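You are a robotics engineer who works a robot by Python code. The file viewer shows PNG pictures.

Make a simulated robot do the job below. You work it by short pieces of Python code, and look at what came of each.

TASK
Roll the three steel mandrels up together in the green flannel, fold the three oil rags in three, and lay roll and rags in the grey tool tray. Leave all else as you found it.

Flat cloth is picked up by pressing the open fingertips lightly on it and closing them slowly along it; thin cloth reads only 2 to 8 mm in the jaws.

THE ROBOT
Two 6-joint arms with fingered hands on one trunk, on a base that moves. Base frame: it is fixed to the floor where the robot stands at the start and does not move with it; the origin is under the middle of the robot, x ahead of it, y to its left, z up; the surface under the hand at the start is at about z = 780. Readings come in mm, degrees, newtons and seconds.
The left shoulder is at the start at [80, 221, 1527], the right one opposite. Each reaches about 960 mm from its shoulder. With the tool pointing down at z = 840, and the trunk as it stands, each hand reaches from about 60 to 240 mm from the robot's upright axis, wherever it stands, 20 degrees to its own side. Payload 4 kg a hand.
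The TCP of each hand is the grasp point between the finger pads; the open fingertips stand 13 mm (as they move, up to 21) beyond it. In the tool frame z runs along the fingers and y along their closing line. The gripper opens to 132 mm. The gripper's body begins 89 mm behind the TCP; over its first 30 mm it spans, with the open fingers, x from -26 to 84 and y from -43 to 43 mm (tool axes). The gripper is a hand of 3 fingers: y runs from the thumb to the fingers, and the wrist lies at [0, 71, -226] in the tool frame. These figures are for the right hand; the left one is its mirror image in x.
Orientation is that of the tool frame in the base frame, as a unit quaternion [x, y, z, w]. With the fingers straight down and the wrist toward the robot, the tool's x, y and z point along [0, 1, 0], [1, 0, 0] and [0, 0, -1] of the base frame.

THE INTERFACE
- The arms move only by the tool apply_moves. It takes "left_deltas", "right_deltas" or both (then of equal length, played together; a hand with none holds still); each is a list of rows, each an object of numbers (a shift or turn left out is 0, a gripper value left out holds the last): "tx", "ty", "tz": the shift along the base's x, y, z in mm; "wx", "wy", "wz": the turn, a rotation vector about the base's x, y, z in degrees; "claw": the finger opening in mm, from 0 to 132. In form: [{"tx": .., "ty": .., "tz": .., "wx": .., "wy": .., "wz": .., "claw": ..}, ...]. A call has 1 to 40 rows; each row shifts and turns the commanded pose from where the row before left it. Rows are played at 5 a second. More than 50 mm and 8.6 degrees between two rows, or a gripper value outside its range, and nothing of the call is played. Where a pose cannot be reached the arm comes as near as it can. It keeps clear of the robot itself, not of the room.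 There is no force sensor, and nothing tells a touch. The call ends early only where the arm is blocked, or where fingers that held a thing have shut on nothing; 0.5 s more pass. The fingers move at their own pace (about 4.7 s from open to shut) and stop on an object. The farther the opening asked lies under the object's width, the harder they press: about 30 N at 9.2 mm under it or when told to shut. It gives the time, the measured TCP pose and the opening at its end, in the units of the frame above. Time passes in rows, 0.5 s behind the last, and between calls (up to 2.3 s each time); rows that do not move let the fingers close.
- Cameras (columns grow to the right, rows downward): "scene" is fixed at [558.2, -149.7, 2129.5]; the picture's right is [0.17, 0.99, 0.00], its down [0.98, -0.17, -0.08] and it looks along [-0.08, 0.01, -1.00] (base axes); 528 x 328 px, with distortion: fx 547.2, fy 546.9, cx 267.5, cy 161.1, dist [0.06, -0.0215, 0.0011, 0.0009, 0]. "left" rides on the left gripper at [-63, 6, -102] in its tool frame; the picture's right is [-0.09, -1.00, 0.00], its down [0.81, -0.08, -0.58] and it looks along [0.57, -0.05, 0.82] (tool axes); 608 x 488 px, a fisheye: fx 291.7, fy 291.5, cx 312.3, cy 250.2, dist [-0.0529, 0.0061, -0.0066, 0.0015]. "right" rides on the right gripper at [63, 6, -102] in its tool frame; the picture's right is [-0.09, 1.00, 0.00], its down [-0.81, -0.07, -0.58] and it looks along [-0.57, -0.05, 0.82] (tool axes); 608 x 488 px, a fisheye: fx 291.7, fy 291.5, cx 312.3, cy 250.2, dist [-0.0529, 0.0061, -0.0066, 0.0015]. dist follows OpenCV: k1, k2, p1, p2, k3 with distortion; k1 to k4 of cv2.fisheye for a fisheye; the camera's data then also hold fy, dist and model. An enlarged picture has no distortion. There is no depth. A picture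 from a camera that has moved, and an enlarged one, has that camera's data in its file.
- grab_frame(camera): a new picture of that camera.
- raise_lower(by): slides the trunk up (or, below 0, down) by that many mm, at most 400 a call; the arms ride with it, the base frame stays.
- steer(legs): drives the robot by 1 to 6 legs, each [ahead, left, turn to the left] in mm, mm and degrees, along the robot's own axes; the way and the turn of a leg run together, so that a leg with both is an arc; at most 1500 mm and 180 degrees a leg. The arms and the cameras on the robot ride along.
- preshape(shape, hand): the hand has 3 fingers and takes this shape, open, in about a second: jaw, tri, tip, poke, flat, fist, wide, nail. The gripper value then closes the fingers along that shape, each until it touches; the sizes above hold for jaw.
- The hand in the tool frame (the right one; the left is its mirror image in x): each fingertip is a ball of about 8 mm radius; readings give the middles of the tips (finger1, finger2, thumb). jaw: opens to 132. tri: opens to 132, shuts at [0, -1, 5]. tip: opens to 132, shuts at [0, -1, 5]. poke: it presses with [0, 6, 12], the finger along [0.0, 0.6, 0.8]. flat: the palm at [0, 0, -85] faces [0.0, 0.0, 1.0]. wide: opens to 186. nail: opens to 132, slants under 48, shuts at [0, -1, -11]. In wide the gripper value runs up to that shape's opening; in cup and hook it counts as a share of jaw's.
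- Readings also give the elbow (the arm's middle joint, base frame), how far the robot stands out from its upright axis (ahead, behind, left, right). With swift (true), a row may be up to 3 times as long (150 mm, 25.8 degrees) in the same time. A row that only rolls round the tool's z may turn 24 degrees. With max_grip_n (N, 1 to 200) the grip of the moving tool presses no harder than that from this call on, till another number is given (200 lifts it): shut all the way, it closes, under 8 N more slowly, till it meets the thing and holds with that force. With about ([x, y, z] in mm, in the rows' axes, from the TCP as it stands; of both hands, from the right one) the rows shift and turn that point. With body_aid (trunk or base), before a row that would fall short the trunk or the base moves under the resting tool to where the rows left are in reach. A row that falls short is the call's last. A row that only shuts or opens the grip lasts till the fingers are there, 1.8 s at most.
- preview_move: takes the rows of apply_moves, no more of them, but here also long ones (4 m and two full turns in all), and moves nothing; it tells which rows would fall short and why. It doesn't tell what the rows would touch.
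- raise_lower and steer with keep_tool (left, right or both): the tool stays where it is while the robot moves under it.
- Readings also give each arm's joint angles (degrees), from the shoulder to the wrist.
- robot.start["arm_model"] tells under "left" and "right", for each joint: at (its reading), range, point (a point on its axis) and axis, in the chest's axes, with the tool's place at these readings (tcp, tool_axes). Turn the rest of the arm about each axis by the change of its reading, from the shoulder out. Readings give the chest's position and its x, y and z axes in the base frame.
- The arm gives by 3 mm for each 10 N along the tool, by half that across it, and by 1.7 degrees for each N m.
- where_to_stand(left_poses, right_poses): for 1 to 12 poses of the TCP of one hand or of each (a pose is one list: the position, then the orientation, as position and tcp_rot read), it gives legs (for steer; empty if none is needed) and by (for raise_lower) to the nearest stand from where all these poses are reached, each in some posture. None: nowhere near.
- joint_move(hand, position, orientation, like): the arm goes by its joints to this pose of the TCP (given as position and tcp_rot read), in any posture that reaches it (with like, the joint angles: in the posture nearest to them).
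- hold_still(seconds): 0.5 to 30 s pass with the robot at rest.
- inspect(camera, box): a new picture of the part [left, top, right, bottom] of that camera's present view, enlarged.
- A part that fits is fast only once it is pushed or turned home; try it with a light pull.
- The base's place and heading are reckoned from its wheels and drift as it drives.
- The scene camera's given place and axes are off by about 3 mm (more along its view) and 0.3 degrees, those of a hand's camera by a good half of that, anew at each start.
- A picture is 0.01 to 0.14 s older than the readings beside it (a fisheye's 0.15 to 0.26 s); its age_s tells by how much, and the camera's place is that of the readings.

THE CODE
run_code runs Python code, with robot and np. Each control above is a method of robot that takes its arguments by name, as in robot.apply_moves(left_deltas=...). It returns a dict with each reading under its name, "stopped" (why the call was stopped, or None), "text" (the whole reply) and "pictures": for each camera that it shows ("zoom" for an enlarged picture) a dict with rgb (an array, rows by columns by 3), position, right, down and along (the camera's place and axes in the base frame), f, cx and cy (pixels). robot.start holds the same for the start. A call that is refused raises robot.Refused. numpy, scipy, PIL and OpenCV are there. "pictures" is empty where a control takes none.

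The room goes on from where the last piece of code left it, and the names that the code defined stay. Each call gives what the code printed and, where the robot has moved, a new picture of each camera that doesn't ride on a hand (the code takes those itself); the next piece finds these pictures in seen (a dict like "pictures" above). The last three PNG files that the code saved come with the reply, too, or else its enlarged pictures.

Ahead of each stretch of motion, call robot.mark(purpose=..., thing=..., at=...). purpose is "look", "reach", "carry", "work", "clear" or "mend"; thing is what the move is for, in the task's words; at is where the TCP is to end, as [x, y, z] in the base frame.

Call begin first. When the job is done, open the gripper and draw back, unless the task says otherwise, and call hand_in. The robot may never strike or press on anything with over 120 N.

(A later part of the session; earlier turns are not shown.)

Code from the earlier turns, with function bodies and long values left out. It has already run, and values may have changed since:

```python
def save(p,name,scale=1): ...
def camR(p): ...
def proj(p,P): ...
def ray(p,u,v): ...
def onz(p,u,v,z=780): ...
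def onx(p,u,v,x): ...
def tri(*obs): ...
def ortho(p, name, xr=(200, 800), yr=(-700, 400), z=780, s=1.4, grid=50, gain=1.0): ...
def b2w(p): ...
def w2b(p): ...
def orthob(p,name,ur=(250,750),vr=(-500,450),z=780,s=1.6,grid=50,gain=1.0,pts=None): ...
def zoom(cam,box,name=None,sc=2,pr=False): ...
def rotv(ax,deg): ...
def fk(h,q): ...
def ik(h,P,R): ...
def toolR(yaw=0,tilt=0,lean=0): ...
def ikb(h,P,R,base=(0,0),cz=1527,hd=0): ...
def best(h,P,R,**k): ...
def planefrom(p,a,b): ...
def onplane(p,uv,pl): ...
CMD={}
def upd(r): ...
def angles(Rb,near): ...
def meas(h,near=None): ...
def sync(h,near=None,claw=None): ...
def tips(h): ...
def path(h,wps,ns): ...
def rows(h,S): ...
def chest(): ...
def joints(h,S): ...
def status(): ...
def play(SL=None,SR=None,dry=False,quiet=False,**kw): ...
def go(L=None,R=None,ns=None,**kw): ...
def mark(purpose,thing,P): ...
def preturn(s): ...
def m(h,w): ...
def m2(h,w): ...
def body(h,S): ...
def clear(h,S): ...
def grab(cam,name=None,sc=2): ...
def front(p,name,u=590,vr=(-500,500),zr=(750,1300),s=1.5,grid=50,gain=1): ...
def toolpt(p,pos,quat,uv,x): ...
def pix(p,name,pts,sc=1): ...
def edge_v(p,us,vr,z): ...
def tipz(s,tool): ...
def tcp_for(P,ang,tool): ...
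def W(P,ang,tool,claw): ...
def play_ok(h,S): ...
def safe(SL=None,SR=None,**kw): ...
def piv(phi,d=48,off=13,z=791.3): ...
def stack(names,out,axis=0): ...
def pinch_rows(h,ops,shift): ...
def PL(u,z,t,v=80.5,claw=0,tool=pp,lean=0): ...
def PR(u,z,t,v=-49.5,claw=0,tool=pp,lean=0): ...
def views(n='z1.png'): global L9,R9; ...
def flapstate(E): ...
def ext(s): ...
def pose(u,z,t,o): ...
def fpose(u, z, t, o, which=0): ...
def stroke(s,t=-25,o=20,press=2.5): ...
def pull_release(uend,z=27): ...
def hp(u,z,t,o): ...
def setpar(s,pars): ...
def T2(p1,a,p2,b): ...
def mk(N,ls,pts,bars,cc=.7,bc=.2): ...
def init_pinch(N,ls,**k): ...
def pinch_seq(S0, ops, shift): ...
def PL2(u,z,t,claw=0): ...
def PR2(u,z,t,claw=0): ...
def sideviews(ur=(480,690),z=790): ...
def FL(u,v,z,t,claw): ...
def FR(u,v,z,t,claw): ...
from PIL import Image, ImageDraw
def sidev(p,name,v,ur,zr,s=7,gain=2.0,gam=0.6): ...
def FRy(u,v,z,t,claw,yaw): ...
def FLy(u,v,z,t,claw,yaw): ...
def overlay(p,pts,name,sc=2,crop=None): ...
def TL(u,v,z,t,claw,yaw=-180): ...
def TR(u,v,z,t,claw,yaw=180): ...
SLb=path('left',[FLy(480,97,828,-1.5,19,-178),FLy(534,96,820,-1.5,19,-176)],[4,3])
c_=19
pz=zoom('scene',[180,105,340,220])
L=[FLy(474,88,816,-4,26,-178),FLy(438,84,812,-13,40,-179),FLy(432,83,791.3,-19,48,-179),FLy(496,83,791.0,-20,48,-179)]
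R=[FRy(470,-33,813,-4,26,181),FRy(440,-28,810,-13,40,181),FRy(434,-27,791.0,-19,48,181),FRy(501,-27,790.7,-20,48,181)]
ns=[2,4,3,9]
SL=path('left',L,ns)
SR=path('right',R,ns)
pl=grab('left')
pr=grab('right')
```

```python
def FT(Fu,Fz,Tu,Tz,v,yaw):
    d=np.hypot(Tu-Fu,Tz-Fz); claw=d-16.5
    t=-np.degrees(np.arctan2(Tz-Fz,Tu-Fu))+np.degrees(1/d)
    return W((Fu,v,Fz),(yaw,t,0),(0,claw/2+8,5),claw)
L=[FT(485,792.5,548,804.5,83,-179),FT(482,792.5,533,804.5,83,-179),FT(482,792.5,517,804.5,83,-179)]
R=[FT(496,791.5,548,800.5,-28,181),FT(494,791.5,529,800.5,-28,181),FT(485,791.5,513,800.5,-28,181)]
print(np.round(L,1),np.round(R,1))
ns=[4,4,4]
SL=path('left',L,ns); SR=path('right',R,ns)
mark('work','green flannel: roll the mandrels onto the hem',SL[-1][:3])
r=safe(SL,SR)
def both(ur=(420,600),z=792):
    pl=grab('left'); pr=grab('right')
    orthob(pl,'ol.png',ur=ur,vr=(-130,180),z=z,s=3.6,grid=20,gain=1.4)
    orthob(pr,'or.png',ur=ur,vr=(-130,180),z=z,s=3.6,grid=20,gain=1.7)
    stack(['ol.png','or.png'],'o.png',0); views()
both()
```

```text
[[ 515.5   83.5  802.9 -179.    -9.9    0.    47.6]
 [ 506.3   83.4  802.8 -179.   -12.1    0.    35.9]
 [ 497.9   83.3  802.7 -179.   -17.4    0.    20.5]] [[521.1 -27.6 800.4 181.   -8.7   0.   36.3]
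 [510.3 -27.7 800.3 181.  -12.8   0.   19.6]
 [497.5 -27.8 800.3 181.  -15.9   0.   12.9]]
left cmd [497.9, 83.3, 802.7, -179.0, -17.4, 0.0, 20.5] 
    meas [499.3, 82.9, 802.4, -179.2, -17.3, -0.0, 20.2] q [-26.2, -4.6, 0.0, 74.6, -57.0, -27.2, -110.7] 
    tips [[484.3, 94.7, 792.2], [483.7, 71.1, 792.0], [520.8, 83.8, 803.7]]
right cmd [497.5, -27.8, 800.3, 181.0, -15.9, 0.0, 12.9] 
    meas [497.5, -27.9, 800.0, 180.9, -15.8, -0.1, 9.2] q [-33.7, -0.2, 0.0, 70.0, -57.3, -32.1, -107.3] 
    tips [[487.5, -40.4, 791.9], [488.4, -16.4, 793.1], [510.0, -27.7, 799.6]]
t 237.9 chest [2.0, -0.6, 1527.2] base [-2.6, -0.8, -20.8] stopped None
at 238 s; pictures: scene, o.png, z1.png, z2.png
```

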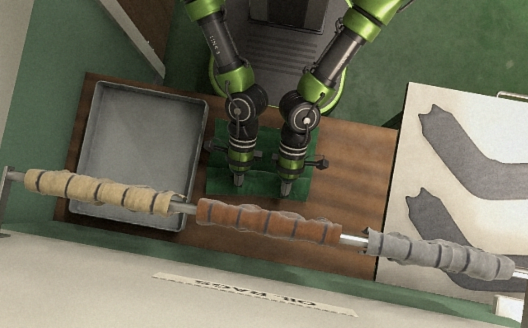

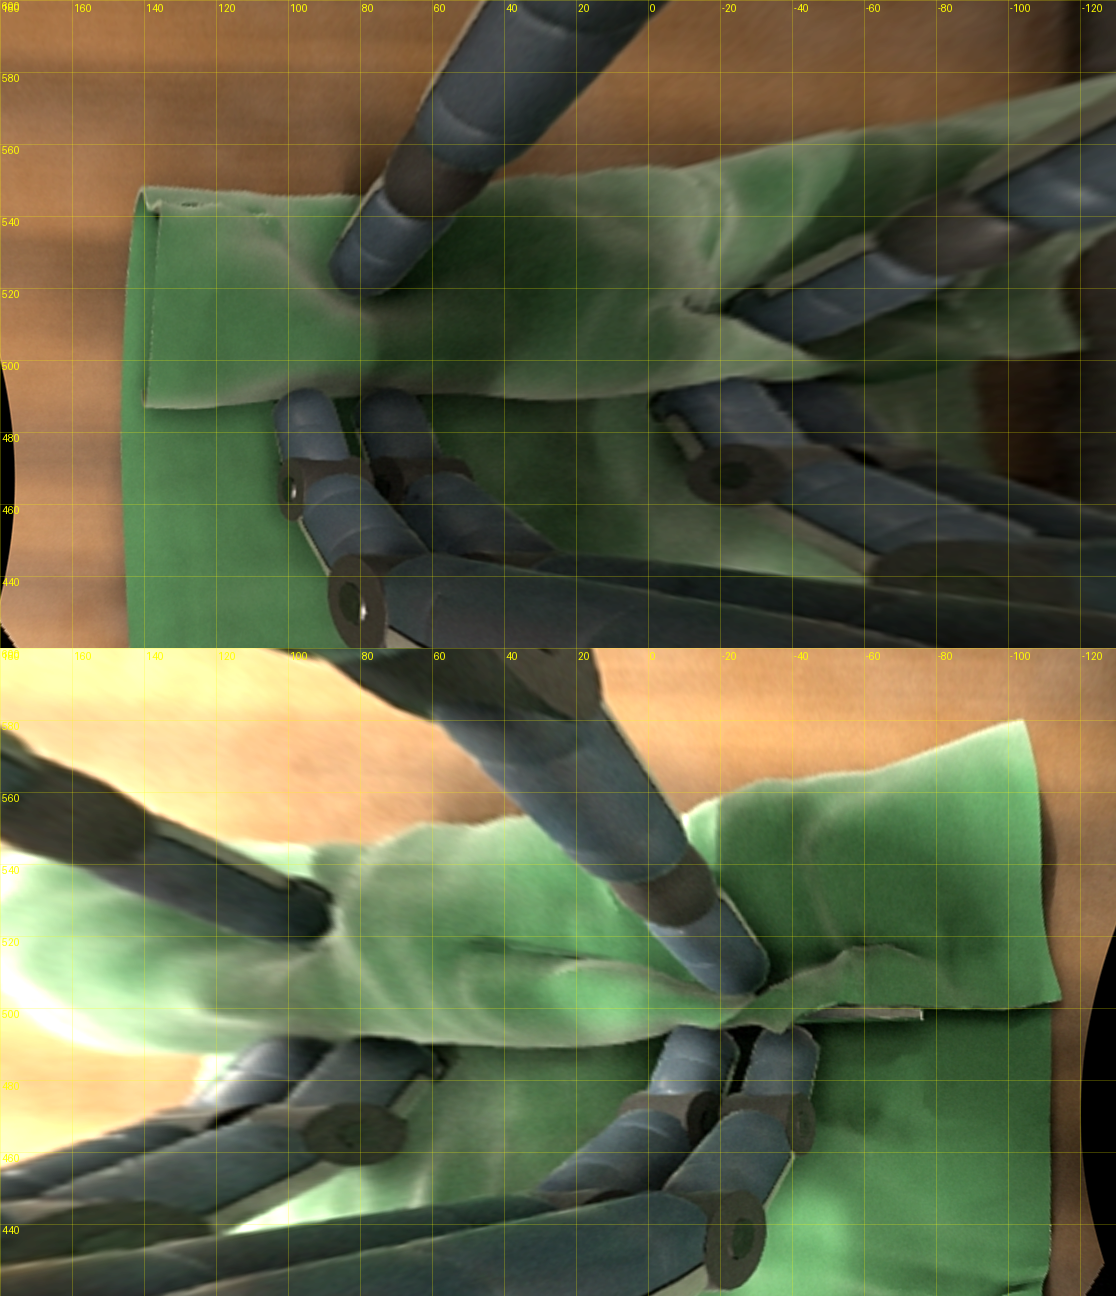

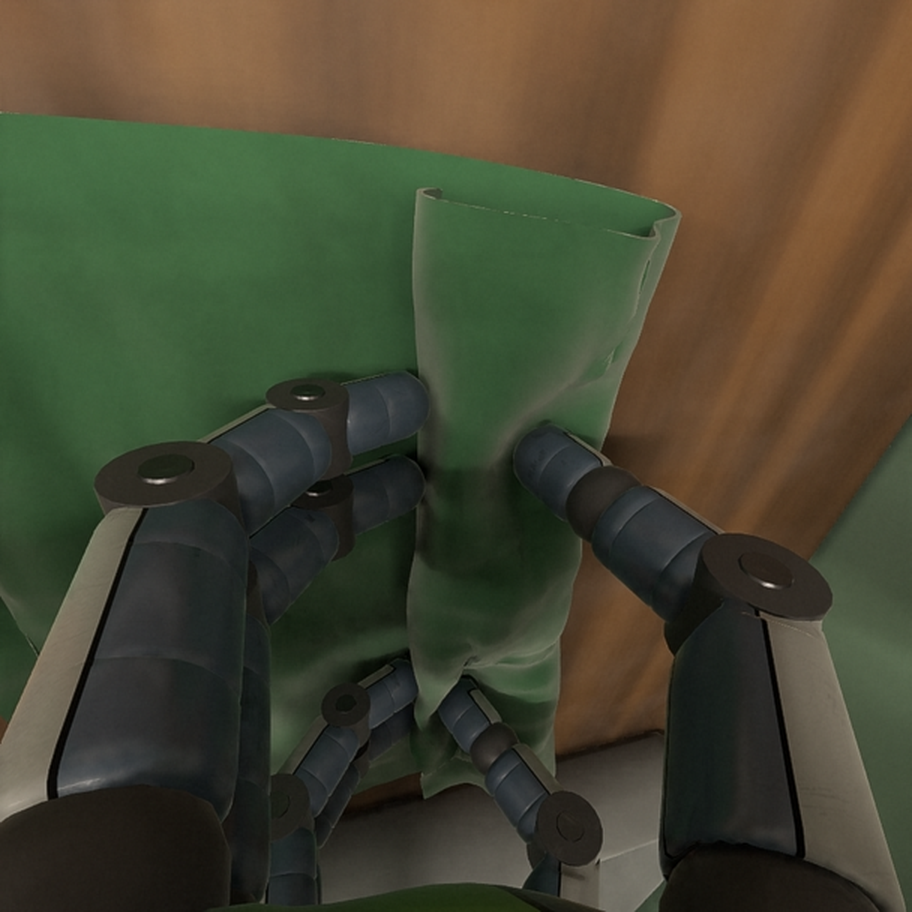

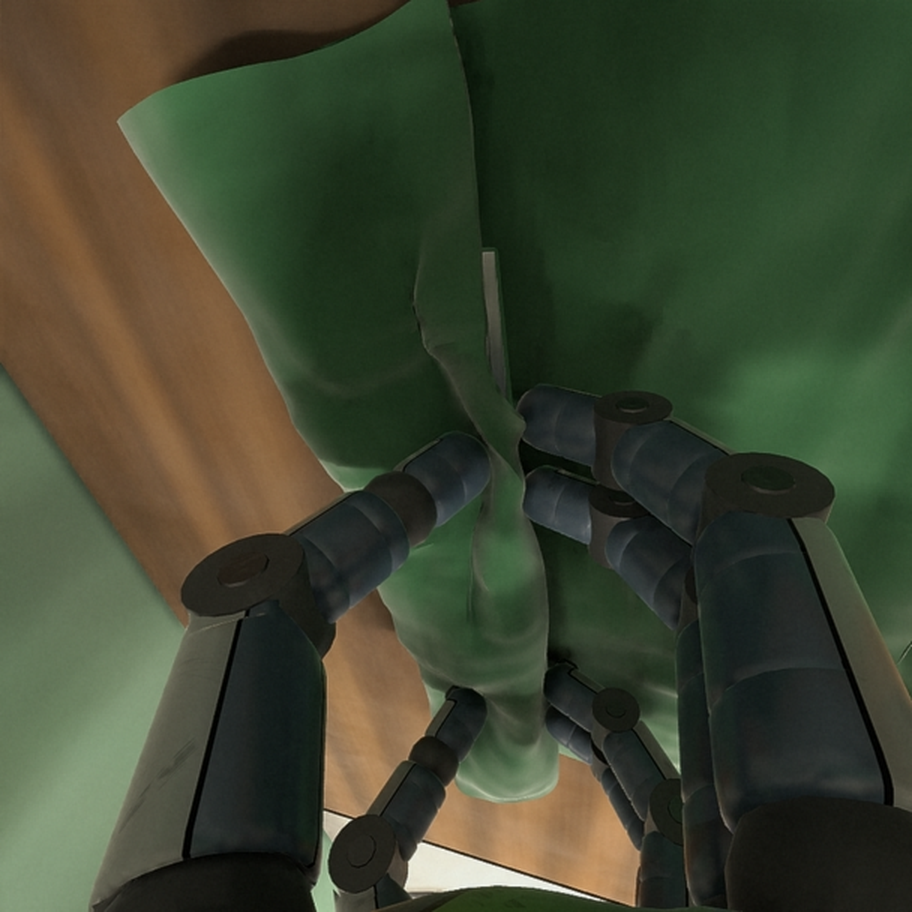

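```python
L=[FT(466,795,512,804.5,83,-179),FT(450,803,495,804.5,83,-179)]
R=[FT(468,793,508,800.7,-28,181),FT(450,800,490,800.7,-28,181)]
ns=[3,4]
SL=path('left',L,ns); SR=path('right',R,ns)
mark('work','green flannel: roll the mandrels up',SL[-1][:3])
r=safe(SL,SR)
both()
```

```text
left cmd [472.2, 83.4, 808.2, -179.0, -0.6, 0.0, 28.5] 
    meas [473.8, 83.0, 807.9, -179.0, -0.6, -0.1, 27.8] q [-23.6, -2.1, 0.0, 78.4, -24.7, -40.9, -141.8] 
    tips [[451.5, 95.1, 802.5], [450.9, 70.7, 801.2], [496.6, 83.8, 804.4]]
right cmd [469.8, -27.7, 804.9, 181.0, 0.4, 0.0, 23.5] 
    meas [469.8, -26.7, 804.3, 180.8, 0.2, -0.1, 23.5] q [-31.2, 1.9, 0.0, 73.5, -28.1, -43.2, -134.4] 
    tips [[449.9, -39.2, 799.3], [450.4, -14.6, 799.5], [489.8, -26.6, 800.0]]
t 240.0 chest [2.5, -0.9, 1527.2] base [-2.6, -0.8, -20.8] stopped None
at 240 s; pictures: scene, o.png, z1.png, z2.png
```

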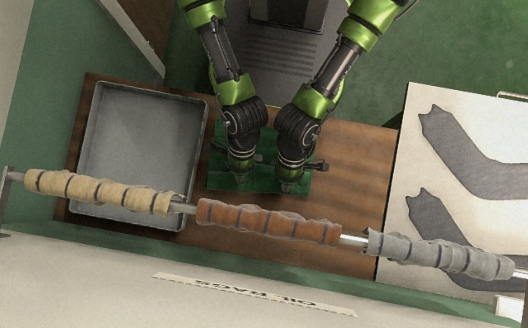

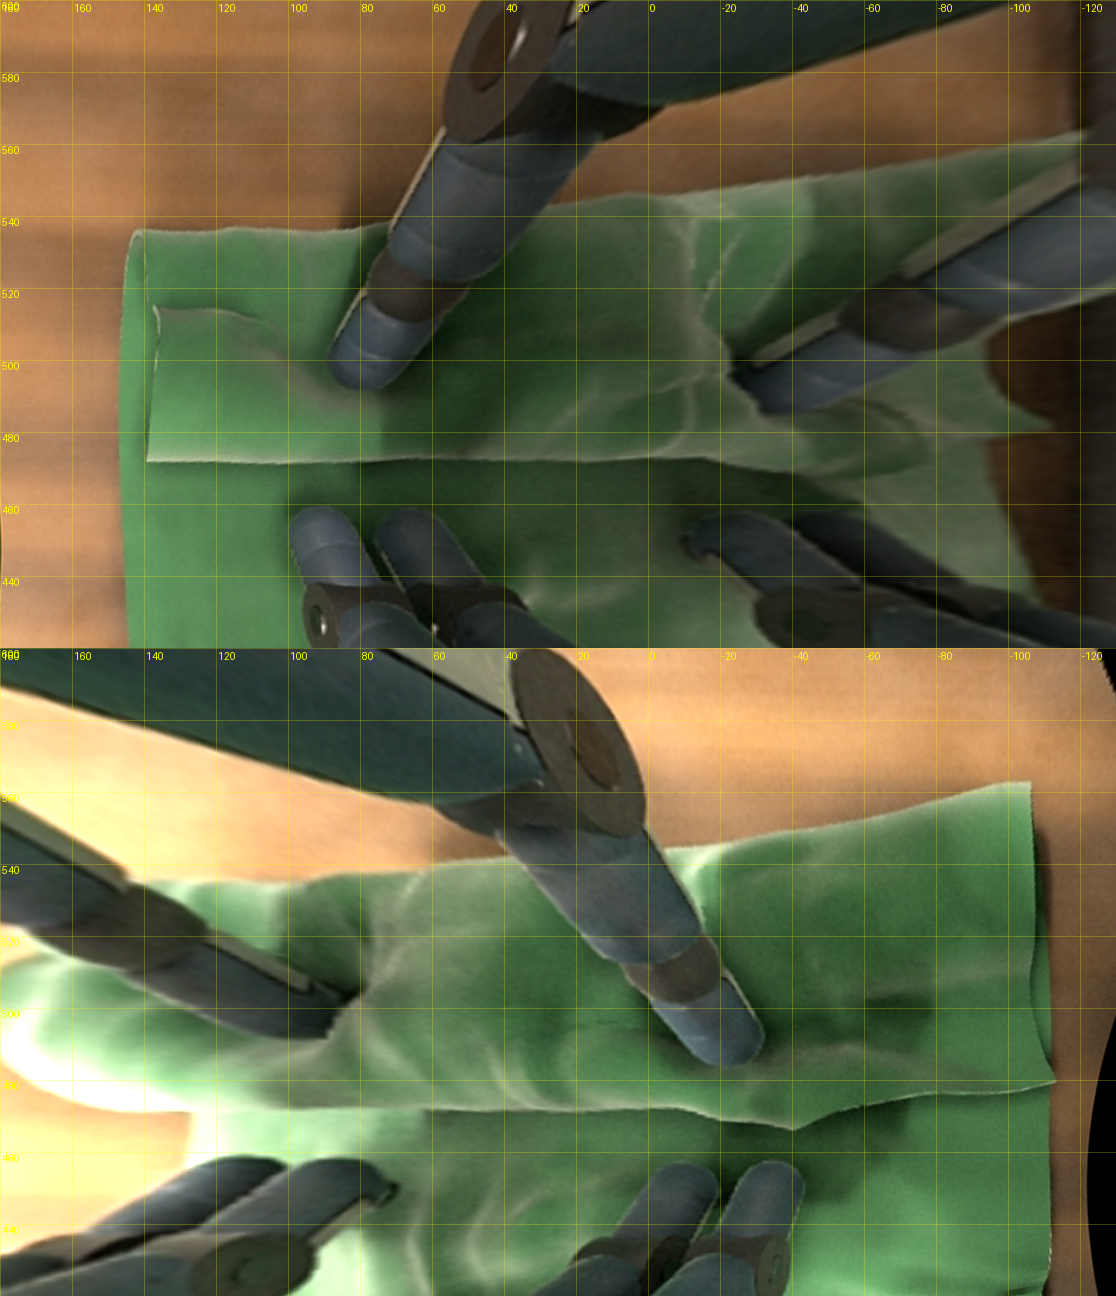

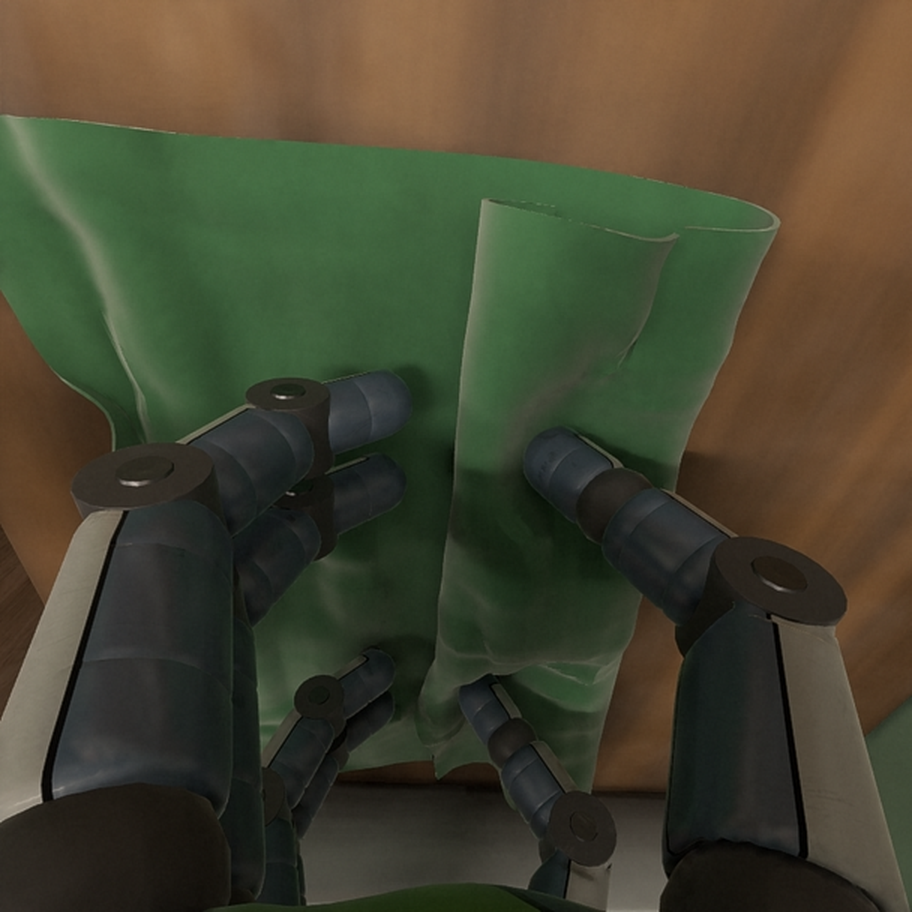

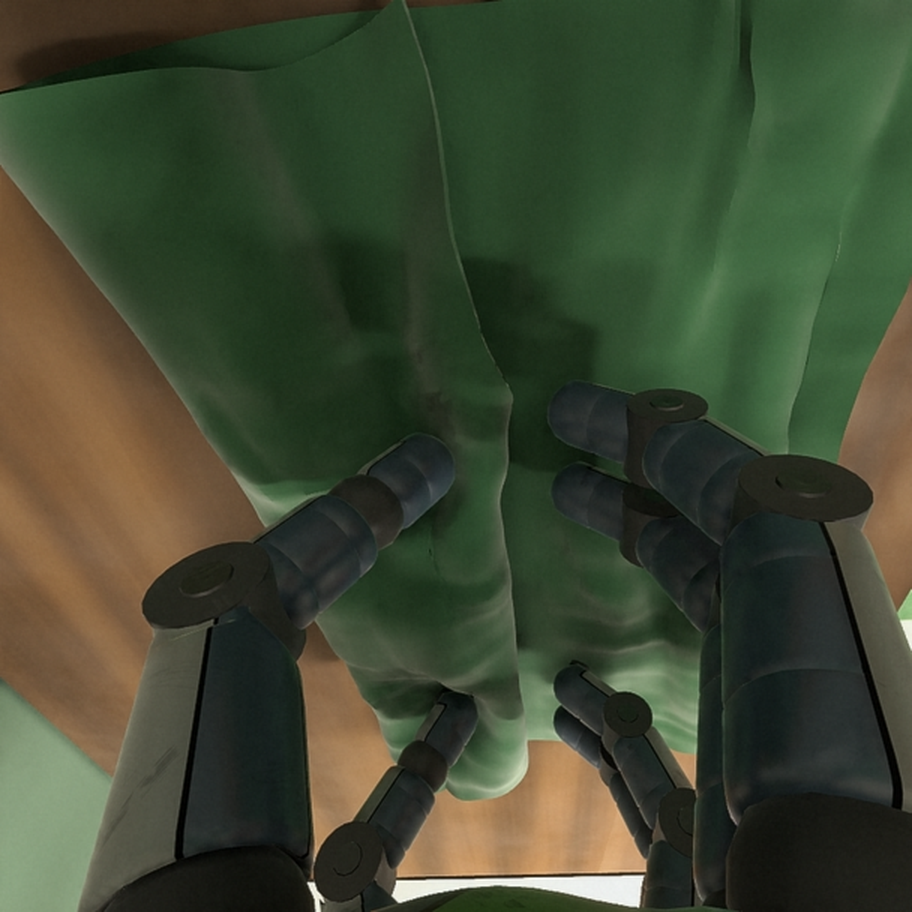

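```python
R=[FT(456,812,503,815,-38,181),FT(476,810,536,818,-60,181),FT(477,790,538,800,-62,181),FT(477,790,520,799.5,-62,181),FT(477,790,506,799.5,-62,181)]
ns=[2,4,4,4,3]
SR=path('right',R,ns)
mark('work','green flannel: tuck the right end of the hem',SR[-1][:3])
r=safe(None,SR)
both()
```

```text
left cmd [472.2, 83.4, 808.2, -179.0, -0.6, 0.0, 28.5] 
    meas [473.7, 82.9, 807.3, -179.0, -0.6, -0.1, 29.2] q [-23.6, -2.0, 0.0, 78.2, -24.7, -40.8, -141.7] 
    tips [[451.4, 95.0, 801.9], [450.8, 70.6, 800.6], [497.3, 84.0, 804.0]]
right cmd [490.0, -61.8, 799.0, 181.0, -16.3, 0.0, 14.0] 
    meas [490.2, -61.4, 798.8, 180.8, -16.1, -0.1, 8.4] q [-29.5, -3.9, 0.0, 73.7, -55.9, -28.6, -110.8] 
    tips [[483.0, -73.9, 793.1], [482.6, -49.0, 792.4], [499.8, -61.0, 798.4]]
t 244.0 chest [2.1, -0.7, 1527.2] base [-2.6, -0.8, -20.8] stopped None
at 244 s; pictures: scene, o.png, z1.png, z2.png
```

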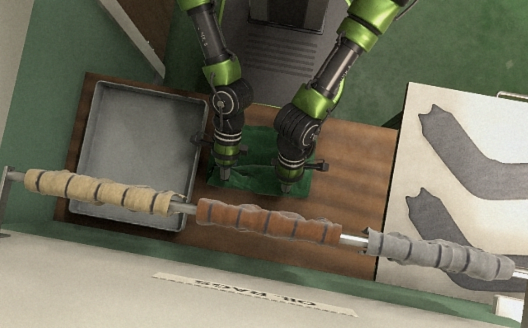

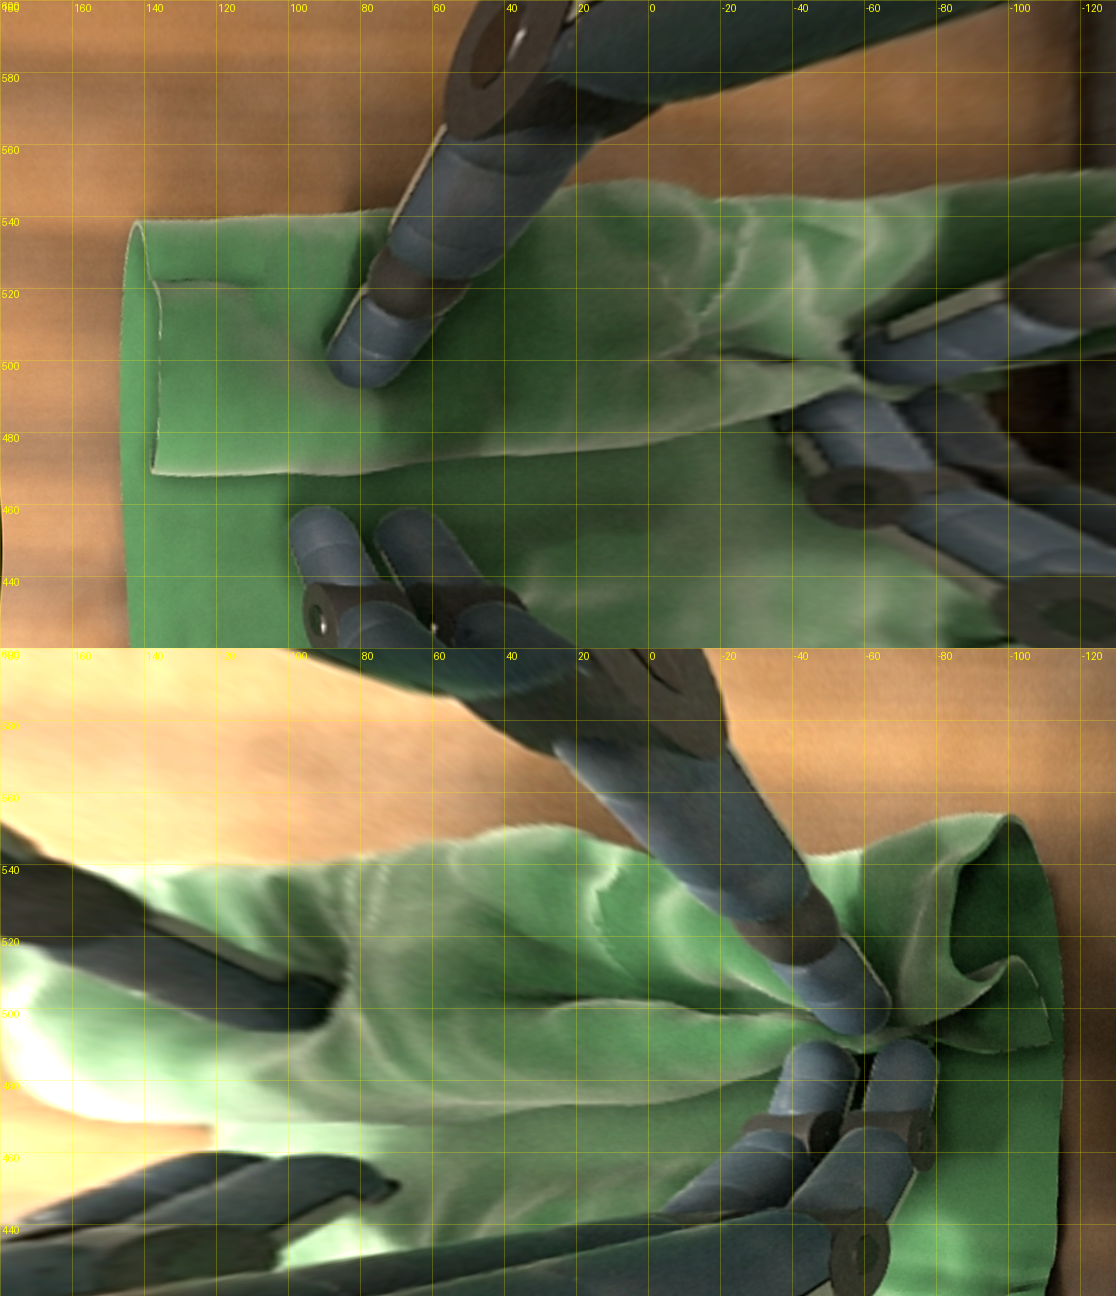

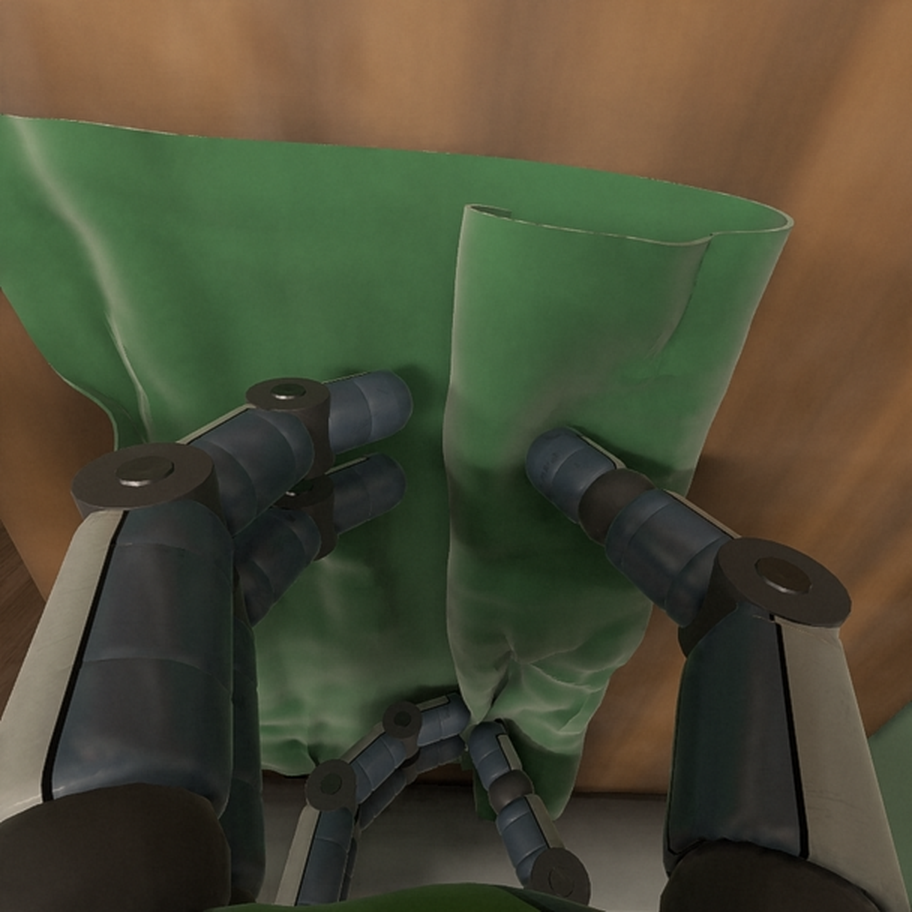

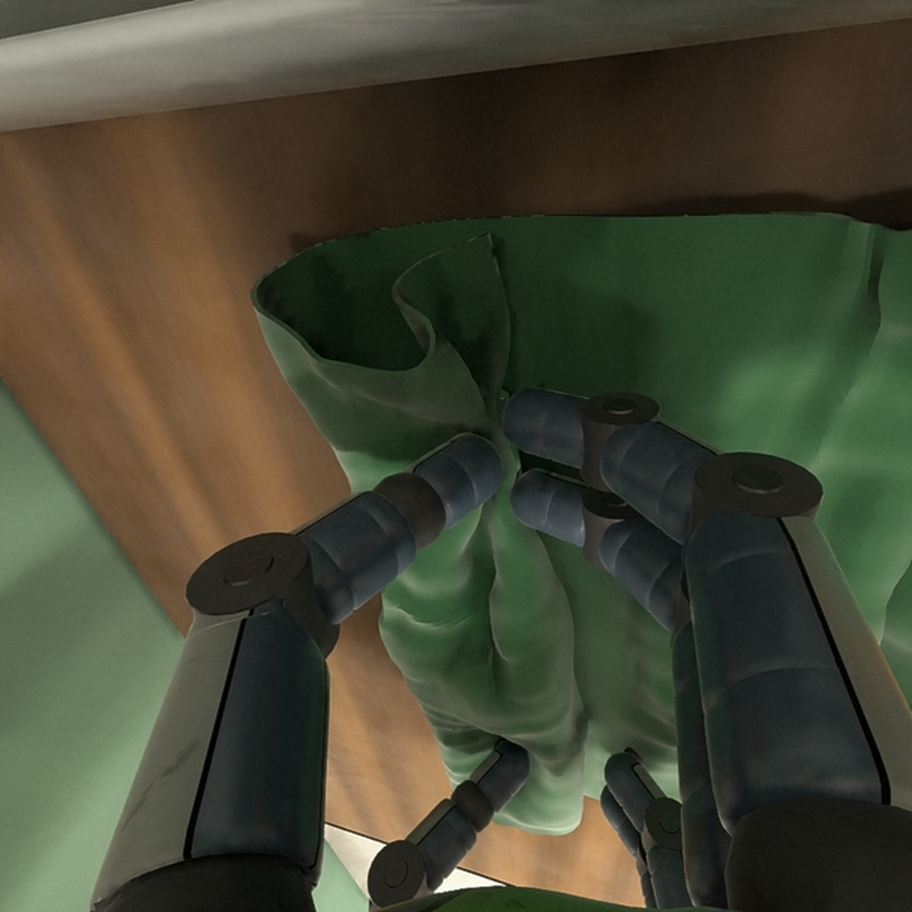

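```python
L=[FT(452,802,503,815,84,-179),FT(456,792,524,818,86,-179),FT(470,791.5,531,804.3,86,-179),FT(470,791.5,516,804.3,86,-179),FT(469,791.5,503,804.3,86,-179)]
ns=[2,4,3,3,3]
SL=path('left',L,ns)
print(np.round(SL[:,6],1))
mark('work','green flannel: roll the thick ends onto the hem',SL[-1][:3])
r=safe(SL,None)
both()
```

```text
[31.3 36.1 41.7 48.4 53.9 56.3 54.5 50.3 45.8 41.2 36.  31.2 26.4 21.8
 19.8]
left cmd [484.3, 86.3, 802.1, -179.0, -19.1, 0.0, 19.8] 
    meas [485.4, 85.6, 801.7, -179.1, -19.1, -0.1, 20.0] q [-27.5, -7.1, 0.0, 76.1, -63.1, -27.4, -104.3] 
    tips [[469.9, 97.2, 791.2], [470.6, 73.3, 791.6], [505.5, 86.2, 804.0]]
right cmd [490.0, -61.8, 799.0, 181.0, -16.3, 0.0, 14.0] 
    meas [490.2, -61.5, 798.2, 180.8, -16.1, -0.1, 5.4] q [-29.5, -3.9, 0.0, 73.5, -55.9, -28.6, -110.8] 
    tips [[482.2, -73.7, 790.8], [480.9, -50.0, 790.0], [502.8, -60.6, 797.7]]
t 247.8 chest [2.0, -0.7, 1527.2] base [-2.6, -0.8, -20.8] stopped None
at 248 s; pictures: scene, o.png, z1.png, z2.png
```

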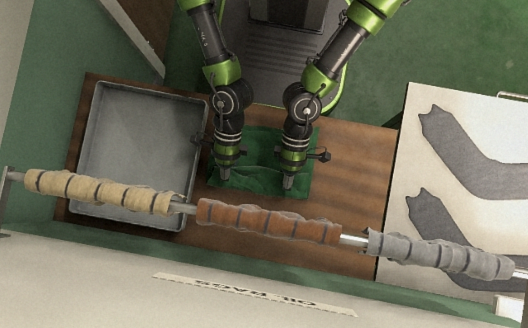

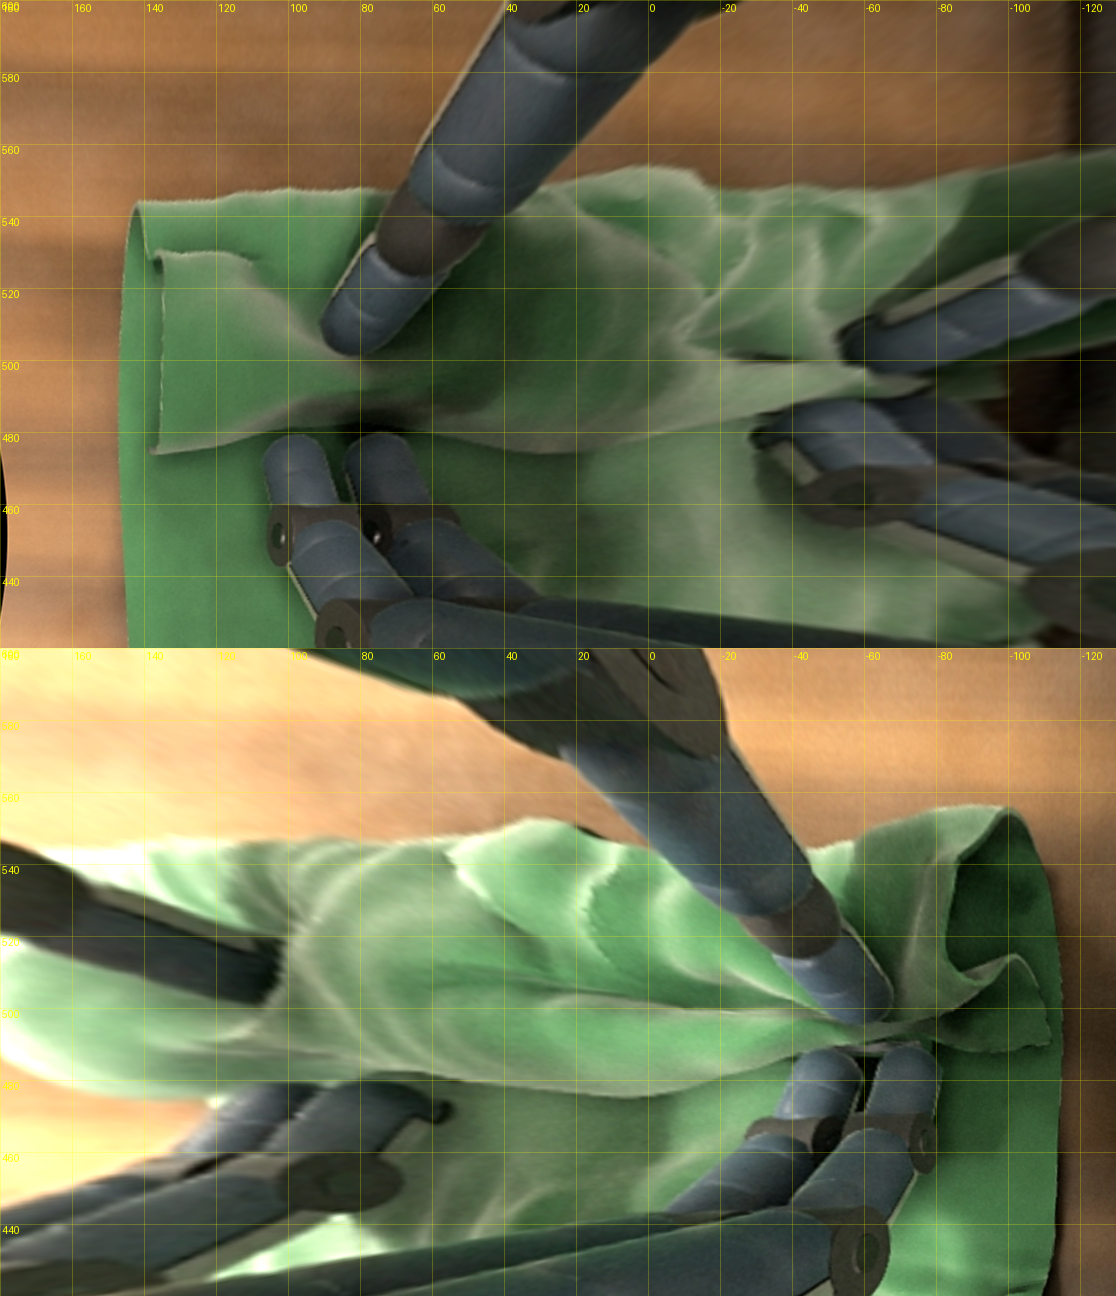

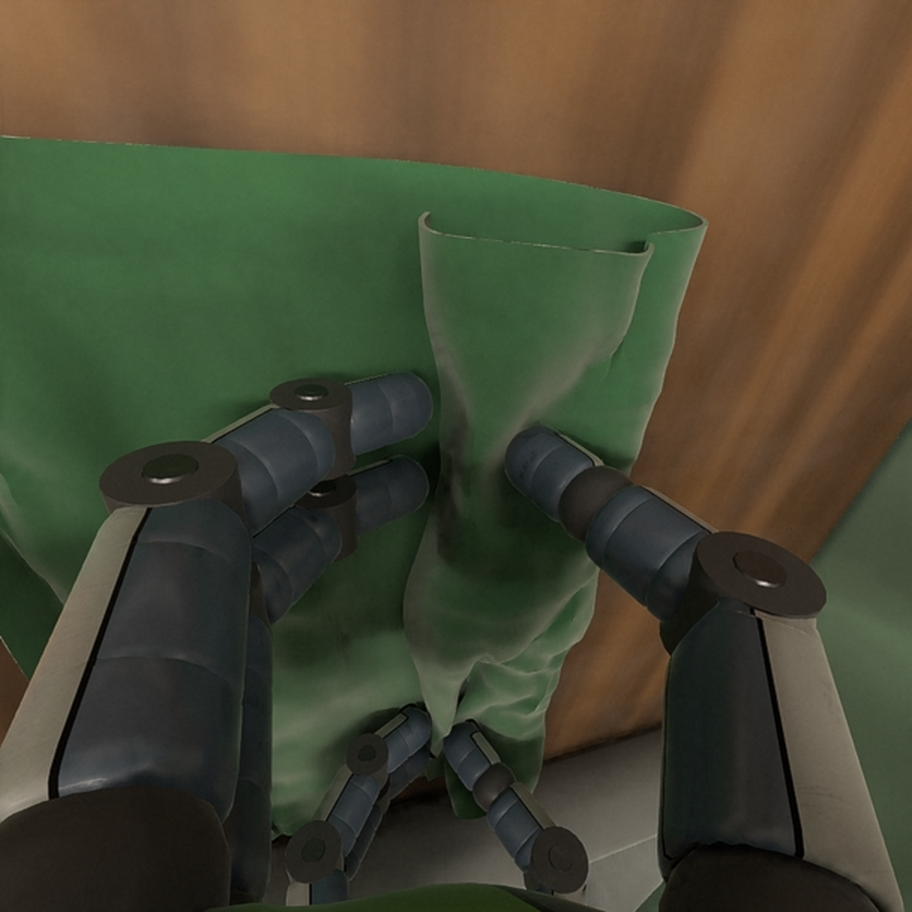

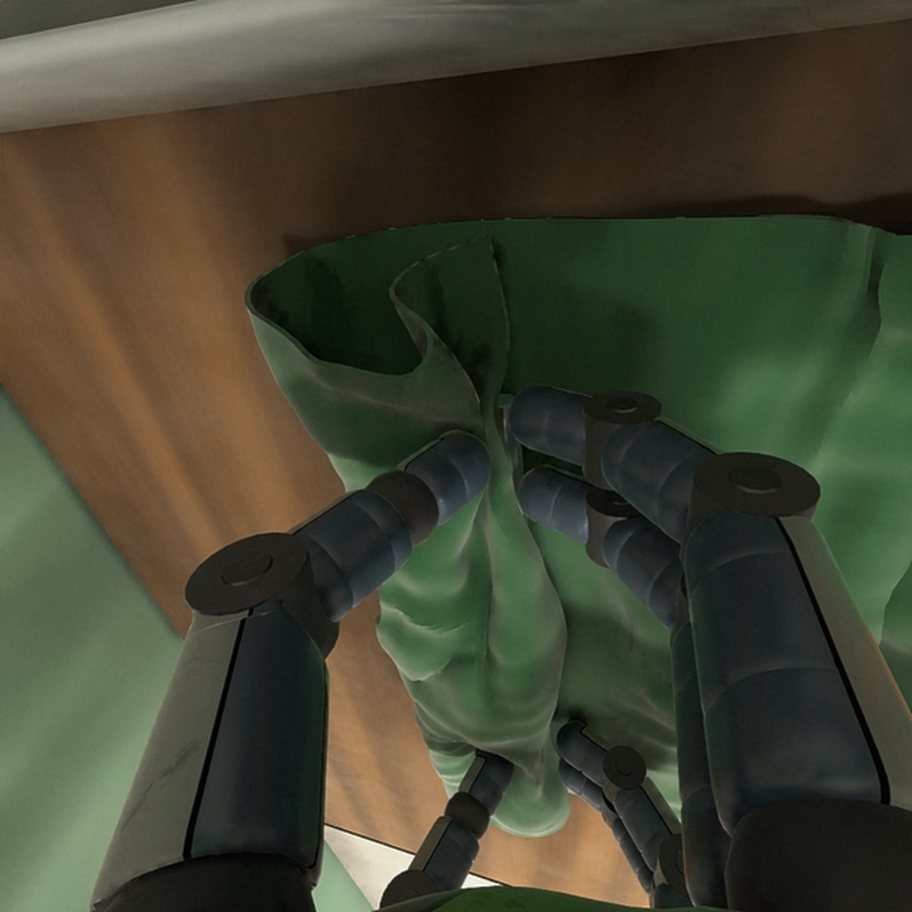

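```python
status()
L=[np.array([478,87,830,-180,-12,0,26.]),np.array([440,93,832,-180,-5,0,35.]),np.array([404,97,812,-180,-1,0,35.])]
R=[np.array([484,-60,828,180,-11,0,24.]),np.array([445,-48,832,180,-5,0,35.]),np.array([410,-42,812,180,-1,0,35.])]
ns=[3,3,4]
SL=path('left',L,ns); SR=path('right',R,ns)
SL[:,6]=[23,26,29,32,35,35,35,35,35,35]; SR[:,6]=[17,21,25,29,35,35,35,35,35,35]
mark('reach','green flannel: near hem',[404,97,793])
r=safe(SL,SR)
pl=grab('left'); pr=grab('right')
orthob(pl,'ol.png',ur=(335,520),vr=(-130,180),z=783,s=3.4,grid=20,gain=1.4)
orthob(pr,'or.png',ur=(335,520),vr=(-130,180),z=783,s=3.4,grid=20,gain=1.5)
stack(['ol.png','or.png'],'o.png',0)
pz=zoom('scene',[180,100,340,230])
orthob(pz,'s.png',ur=(330,620),vr=(-170,190),z=790,s=2.8,grid=20,gain=1.3)
save(pr,'z2.png',2)
```

```text
left cmd [484.3, 86.3, 802.1, -179.0, -19.1, 0.0, 19.8] 
    meas [485.4, 85.6, 801.7, -179.1, -19.1, -0.1, 20.0] q [-27.5, -7.1, 0.0, 76.1, -63.1, -27.4, -104.3] 
    tips [[469.9, 97.2, 791.2], [470.6, 73.3, 791.6], [505.5, 86.2, 804.0]]
right cmd [490.0, -61.8, 799.0, 181.0, -16.3, 0.0, 14.0] 
    meas [490.2, -61.5, 798.2, 180.8, -16.1, -0.1, 5.4] q [-29.5, -3.9, 0.0, 73.5, -55.9, -28.6, -110.8] 
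    tips [[482.2, -73.7, 790.8], [480.9, -50.0, 790.0], [502.8, -60.6, 797.7]]
t 247.8 chest [2.0, -0.7, 1527.2] base [-2.6, -0.8, -20.8] stopped None
left cmd [404.0, 97.0, 812.0, -180.0, -1.0, 0.0, 35.0] 
    meas [406.0, 97.0, 811.2, -180.0, -1.0, 0.3, 34.8] q [-26.2, -12.7, 0.0, 89.1, -25.9, -41.2, -139.4] 
    tips [[381.0, 109.4, 805.6], [381.2, 85.5, 805.6], [433.2, 97.7, 807.4]]
right cmd [410.0, -42.0, 812.0, 180.0, -1.0, 0.0, 35.0] 
    meas [410.4, -42.1, 810.8, 180.0, -1.2, 0.3, 34.8] q [-35.4, -7.7, 0.0, 84.5, -32.2, -46.1, -128.5] 
    tips [[384.8, -54.4, 804.8], [384.4, -29.3, 805.5], [436.7, -42.1, 807.4]]
t 250.4 chest [1.8, -0.4, 1527.2] base [-2.6, -0.8, -20.8] stopped None
at 250 s; pictures: scene, o.png, s.png, z2.png
```

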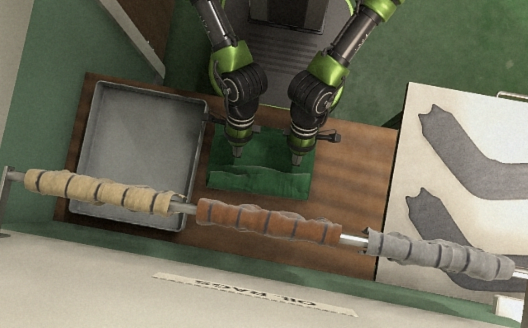

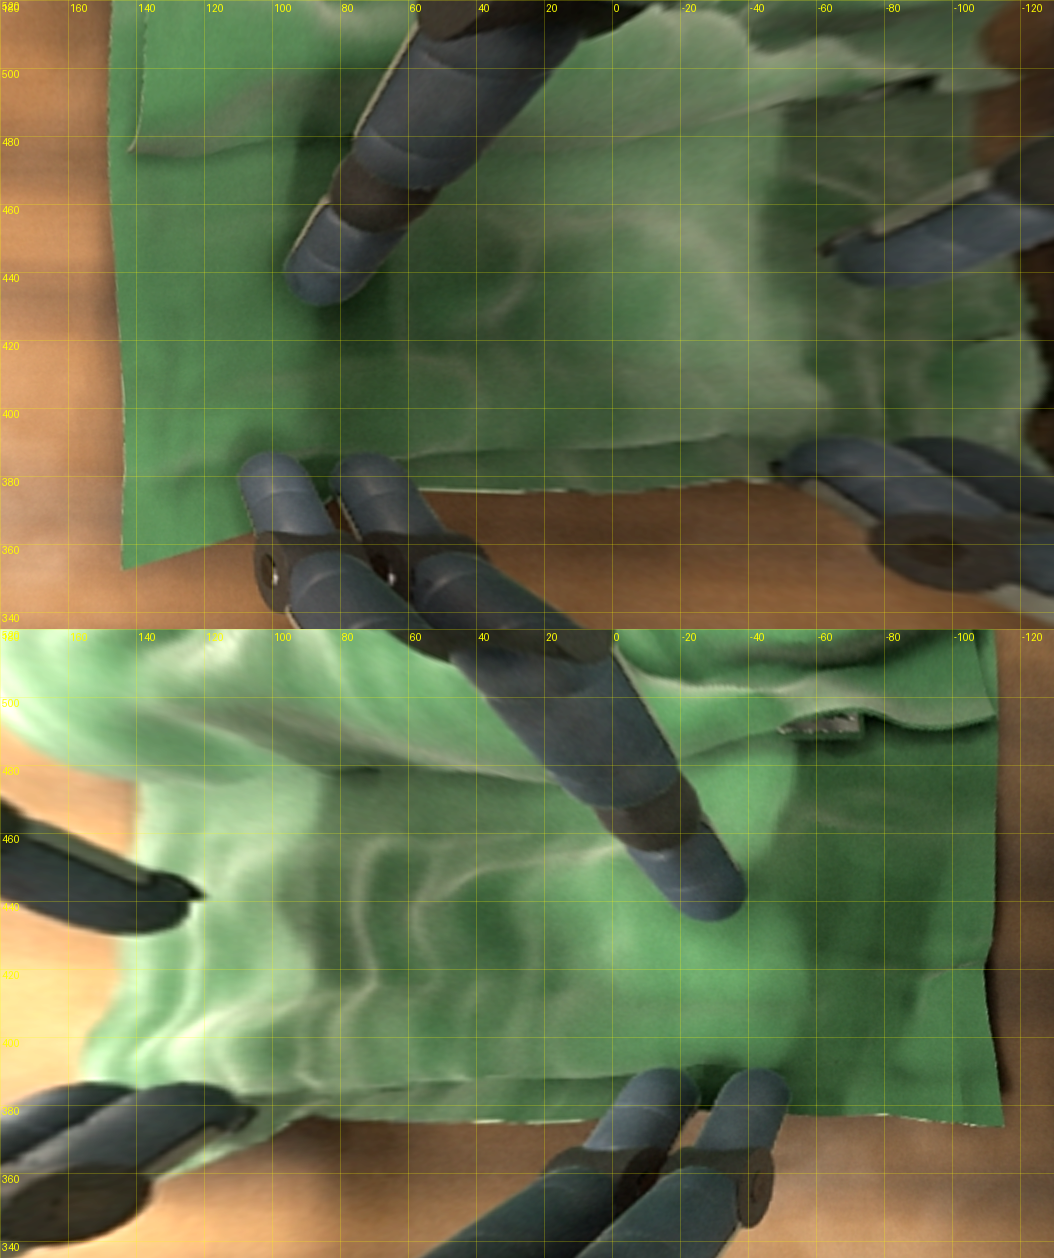

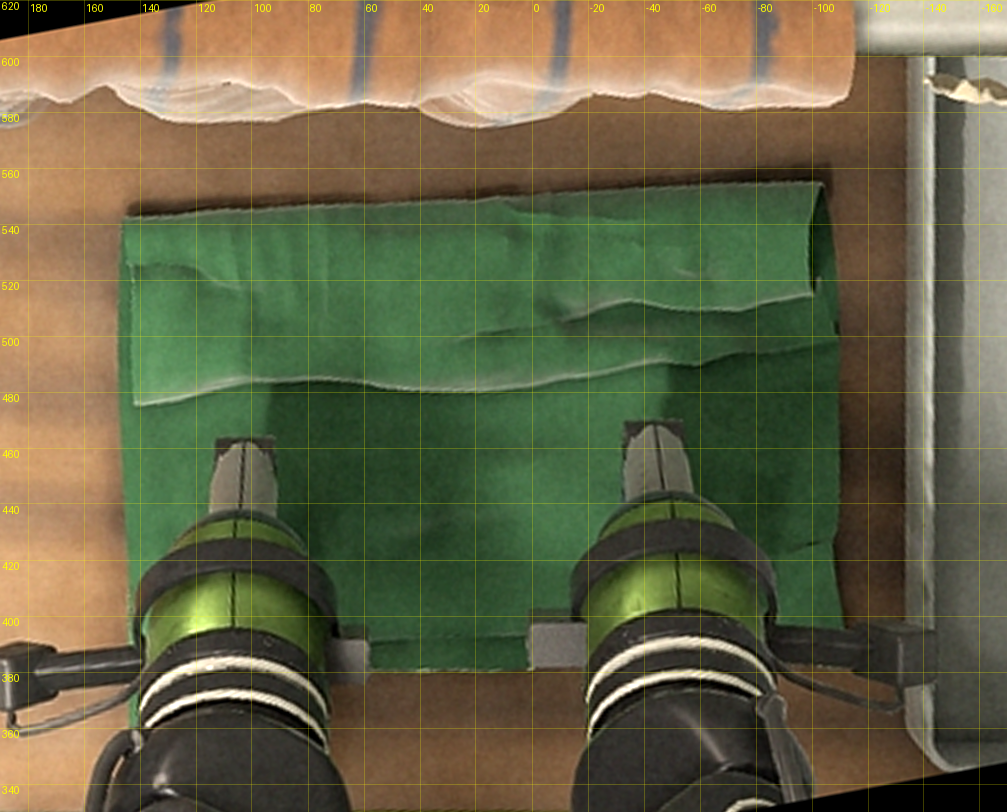

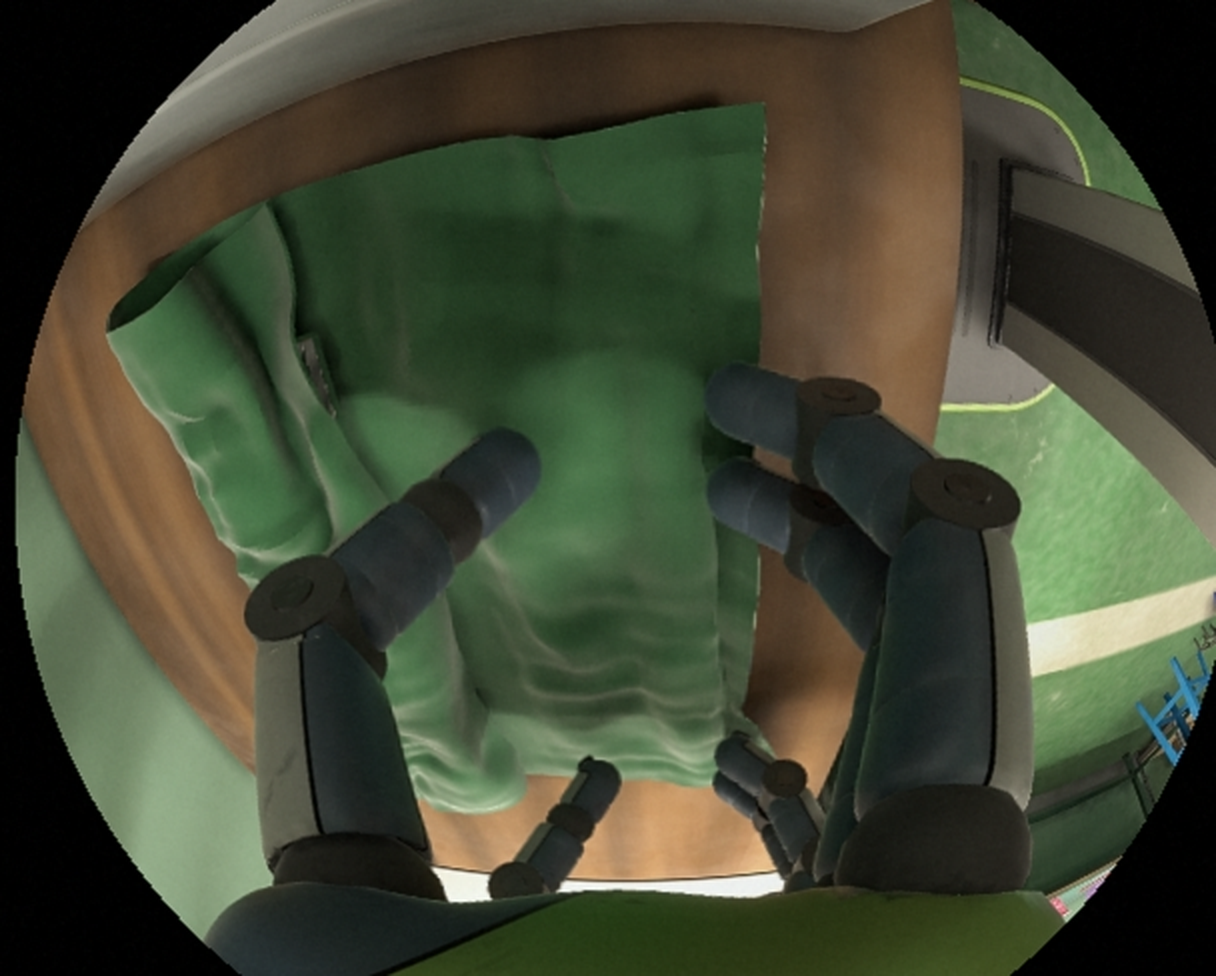

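```python
import inspect as _i
status()
```

```text
left cmd [404.0, 97.0, 812.0, -180.0, -1.0, 0.0, 35.0] 
    meas [406.0, 97.0, 811.2, -180.0, -1.0, 0.3, 34.8] q [-26.2, -12.7, 0.0, 89.1, -25.9, -41.2, -139.4] 
    tips [[381.0, 109.4, 805.6], [381.2, 85.5, 805.6], [433.2, 97.7, 807.4]]
right cmd [410.0, -42.0, 812.0, 180.0, -1.0, 0.0, 35.0] 
    meas [410.4, -42.1, 810.8, 180.0, -1.2, 0.3, 34.8] q [-35.4, -7.7, 0.0, 84.5, -32.2, -46.1, -128.5] 
    tips [[384.8, -54.4, 804.8], [384.4, -29.3, 805.5], [436.7, -42.1, 807.4]]
t 250.4 chest [1.8, -0.4, 1527.2] base [-2.6, -0.8, -20.8] stopped None
at 250 s; pictures: none, as the robot has not moved
```

```python
both(ur=(340,600),z=783)
ps=grab('scene'); orthob(ps,'s.png',ur=(300,720),vr=(-450,480),z=782,s=1.6,grid=50,gain=1.2)
stack(['z1.png','z2.png'],'zz.png',1)
Image.open('o.png').save('o.png'); Image.open('s.png').save('s.png'); Image.open('zz.png').save('zz.png')
```

```text
at 250 s; pictures: o.png, s.png, zz.png
```

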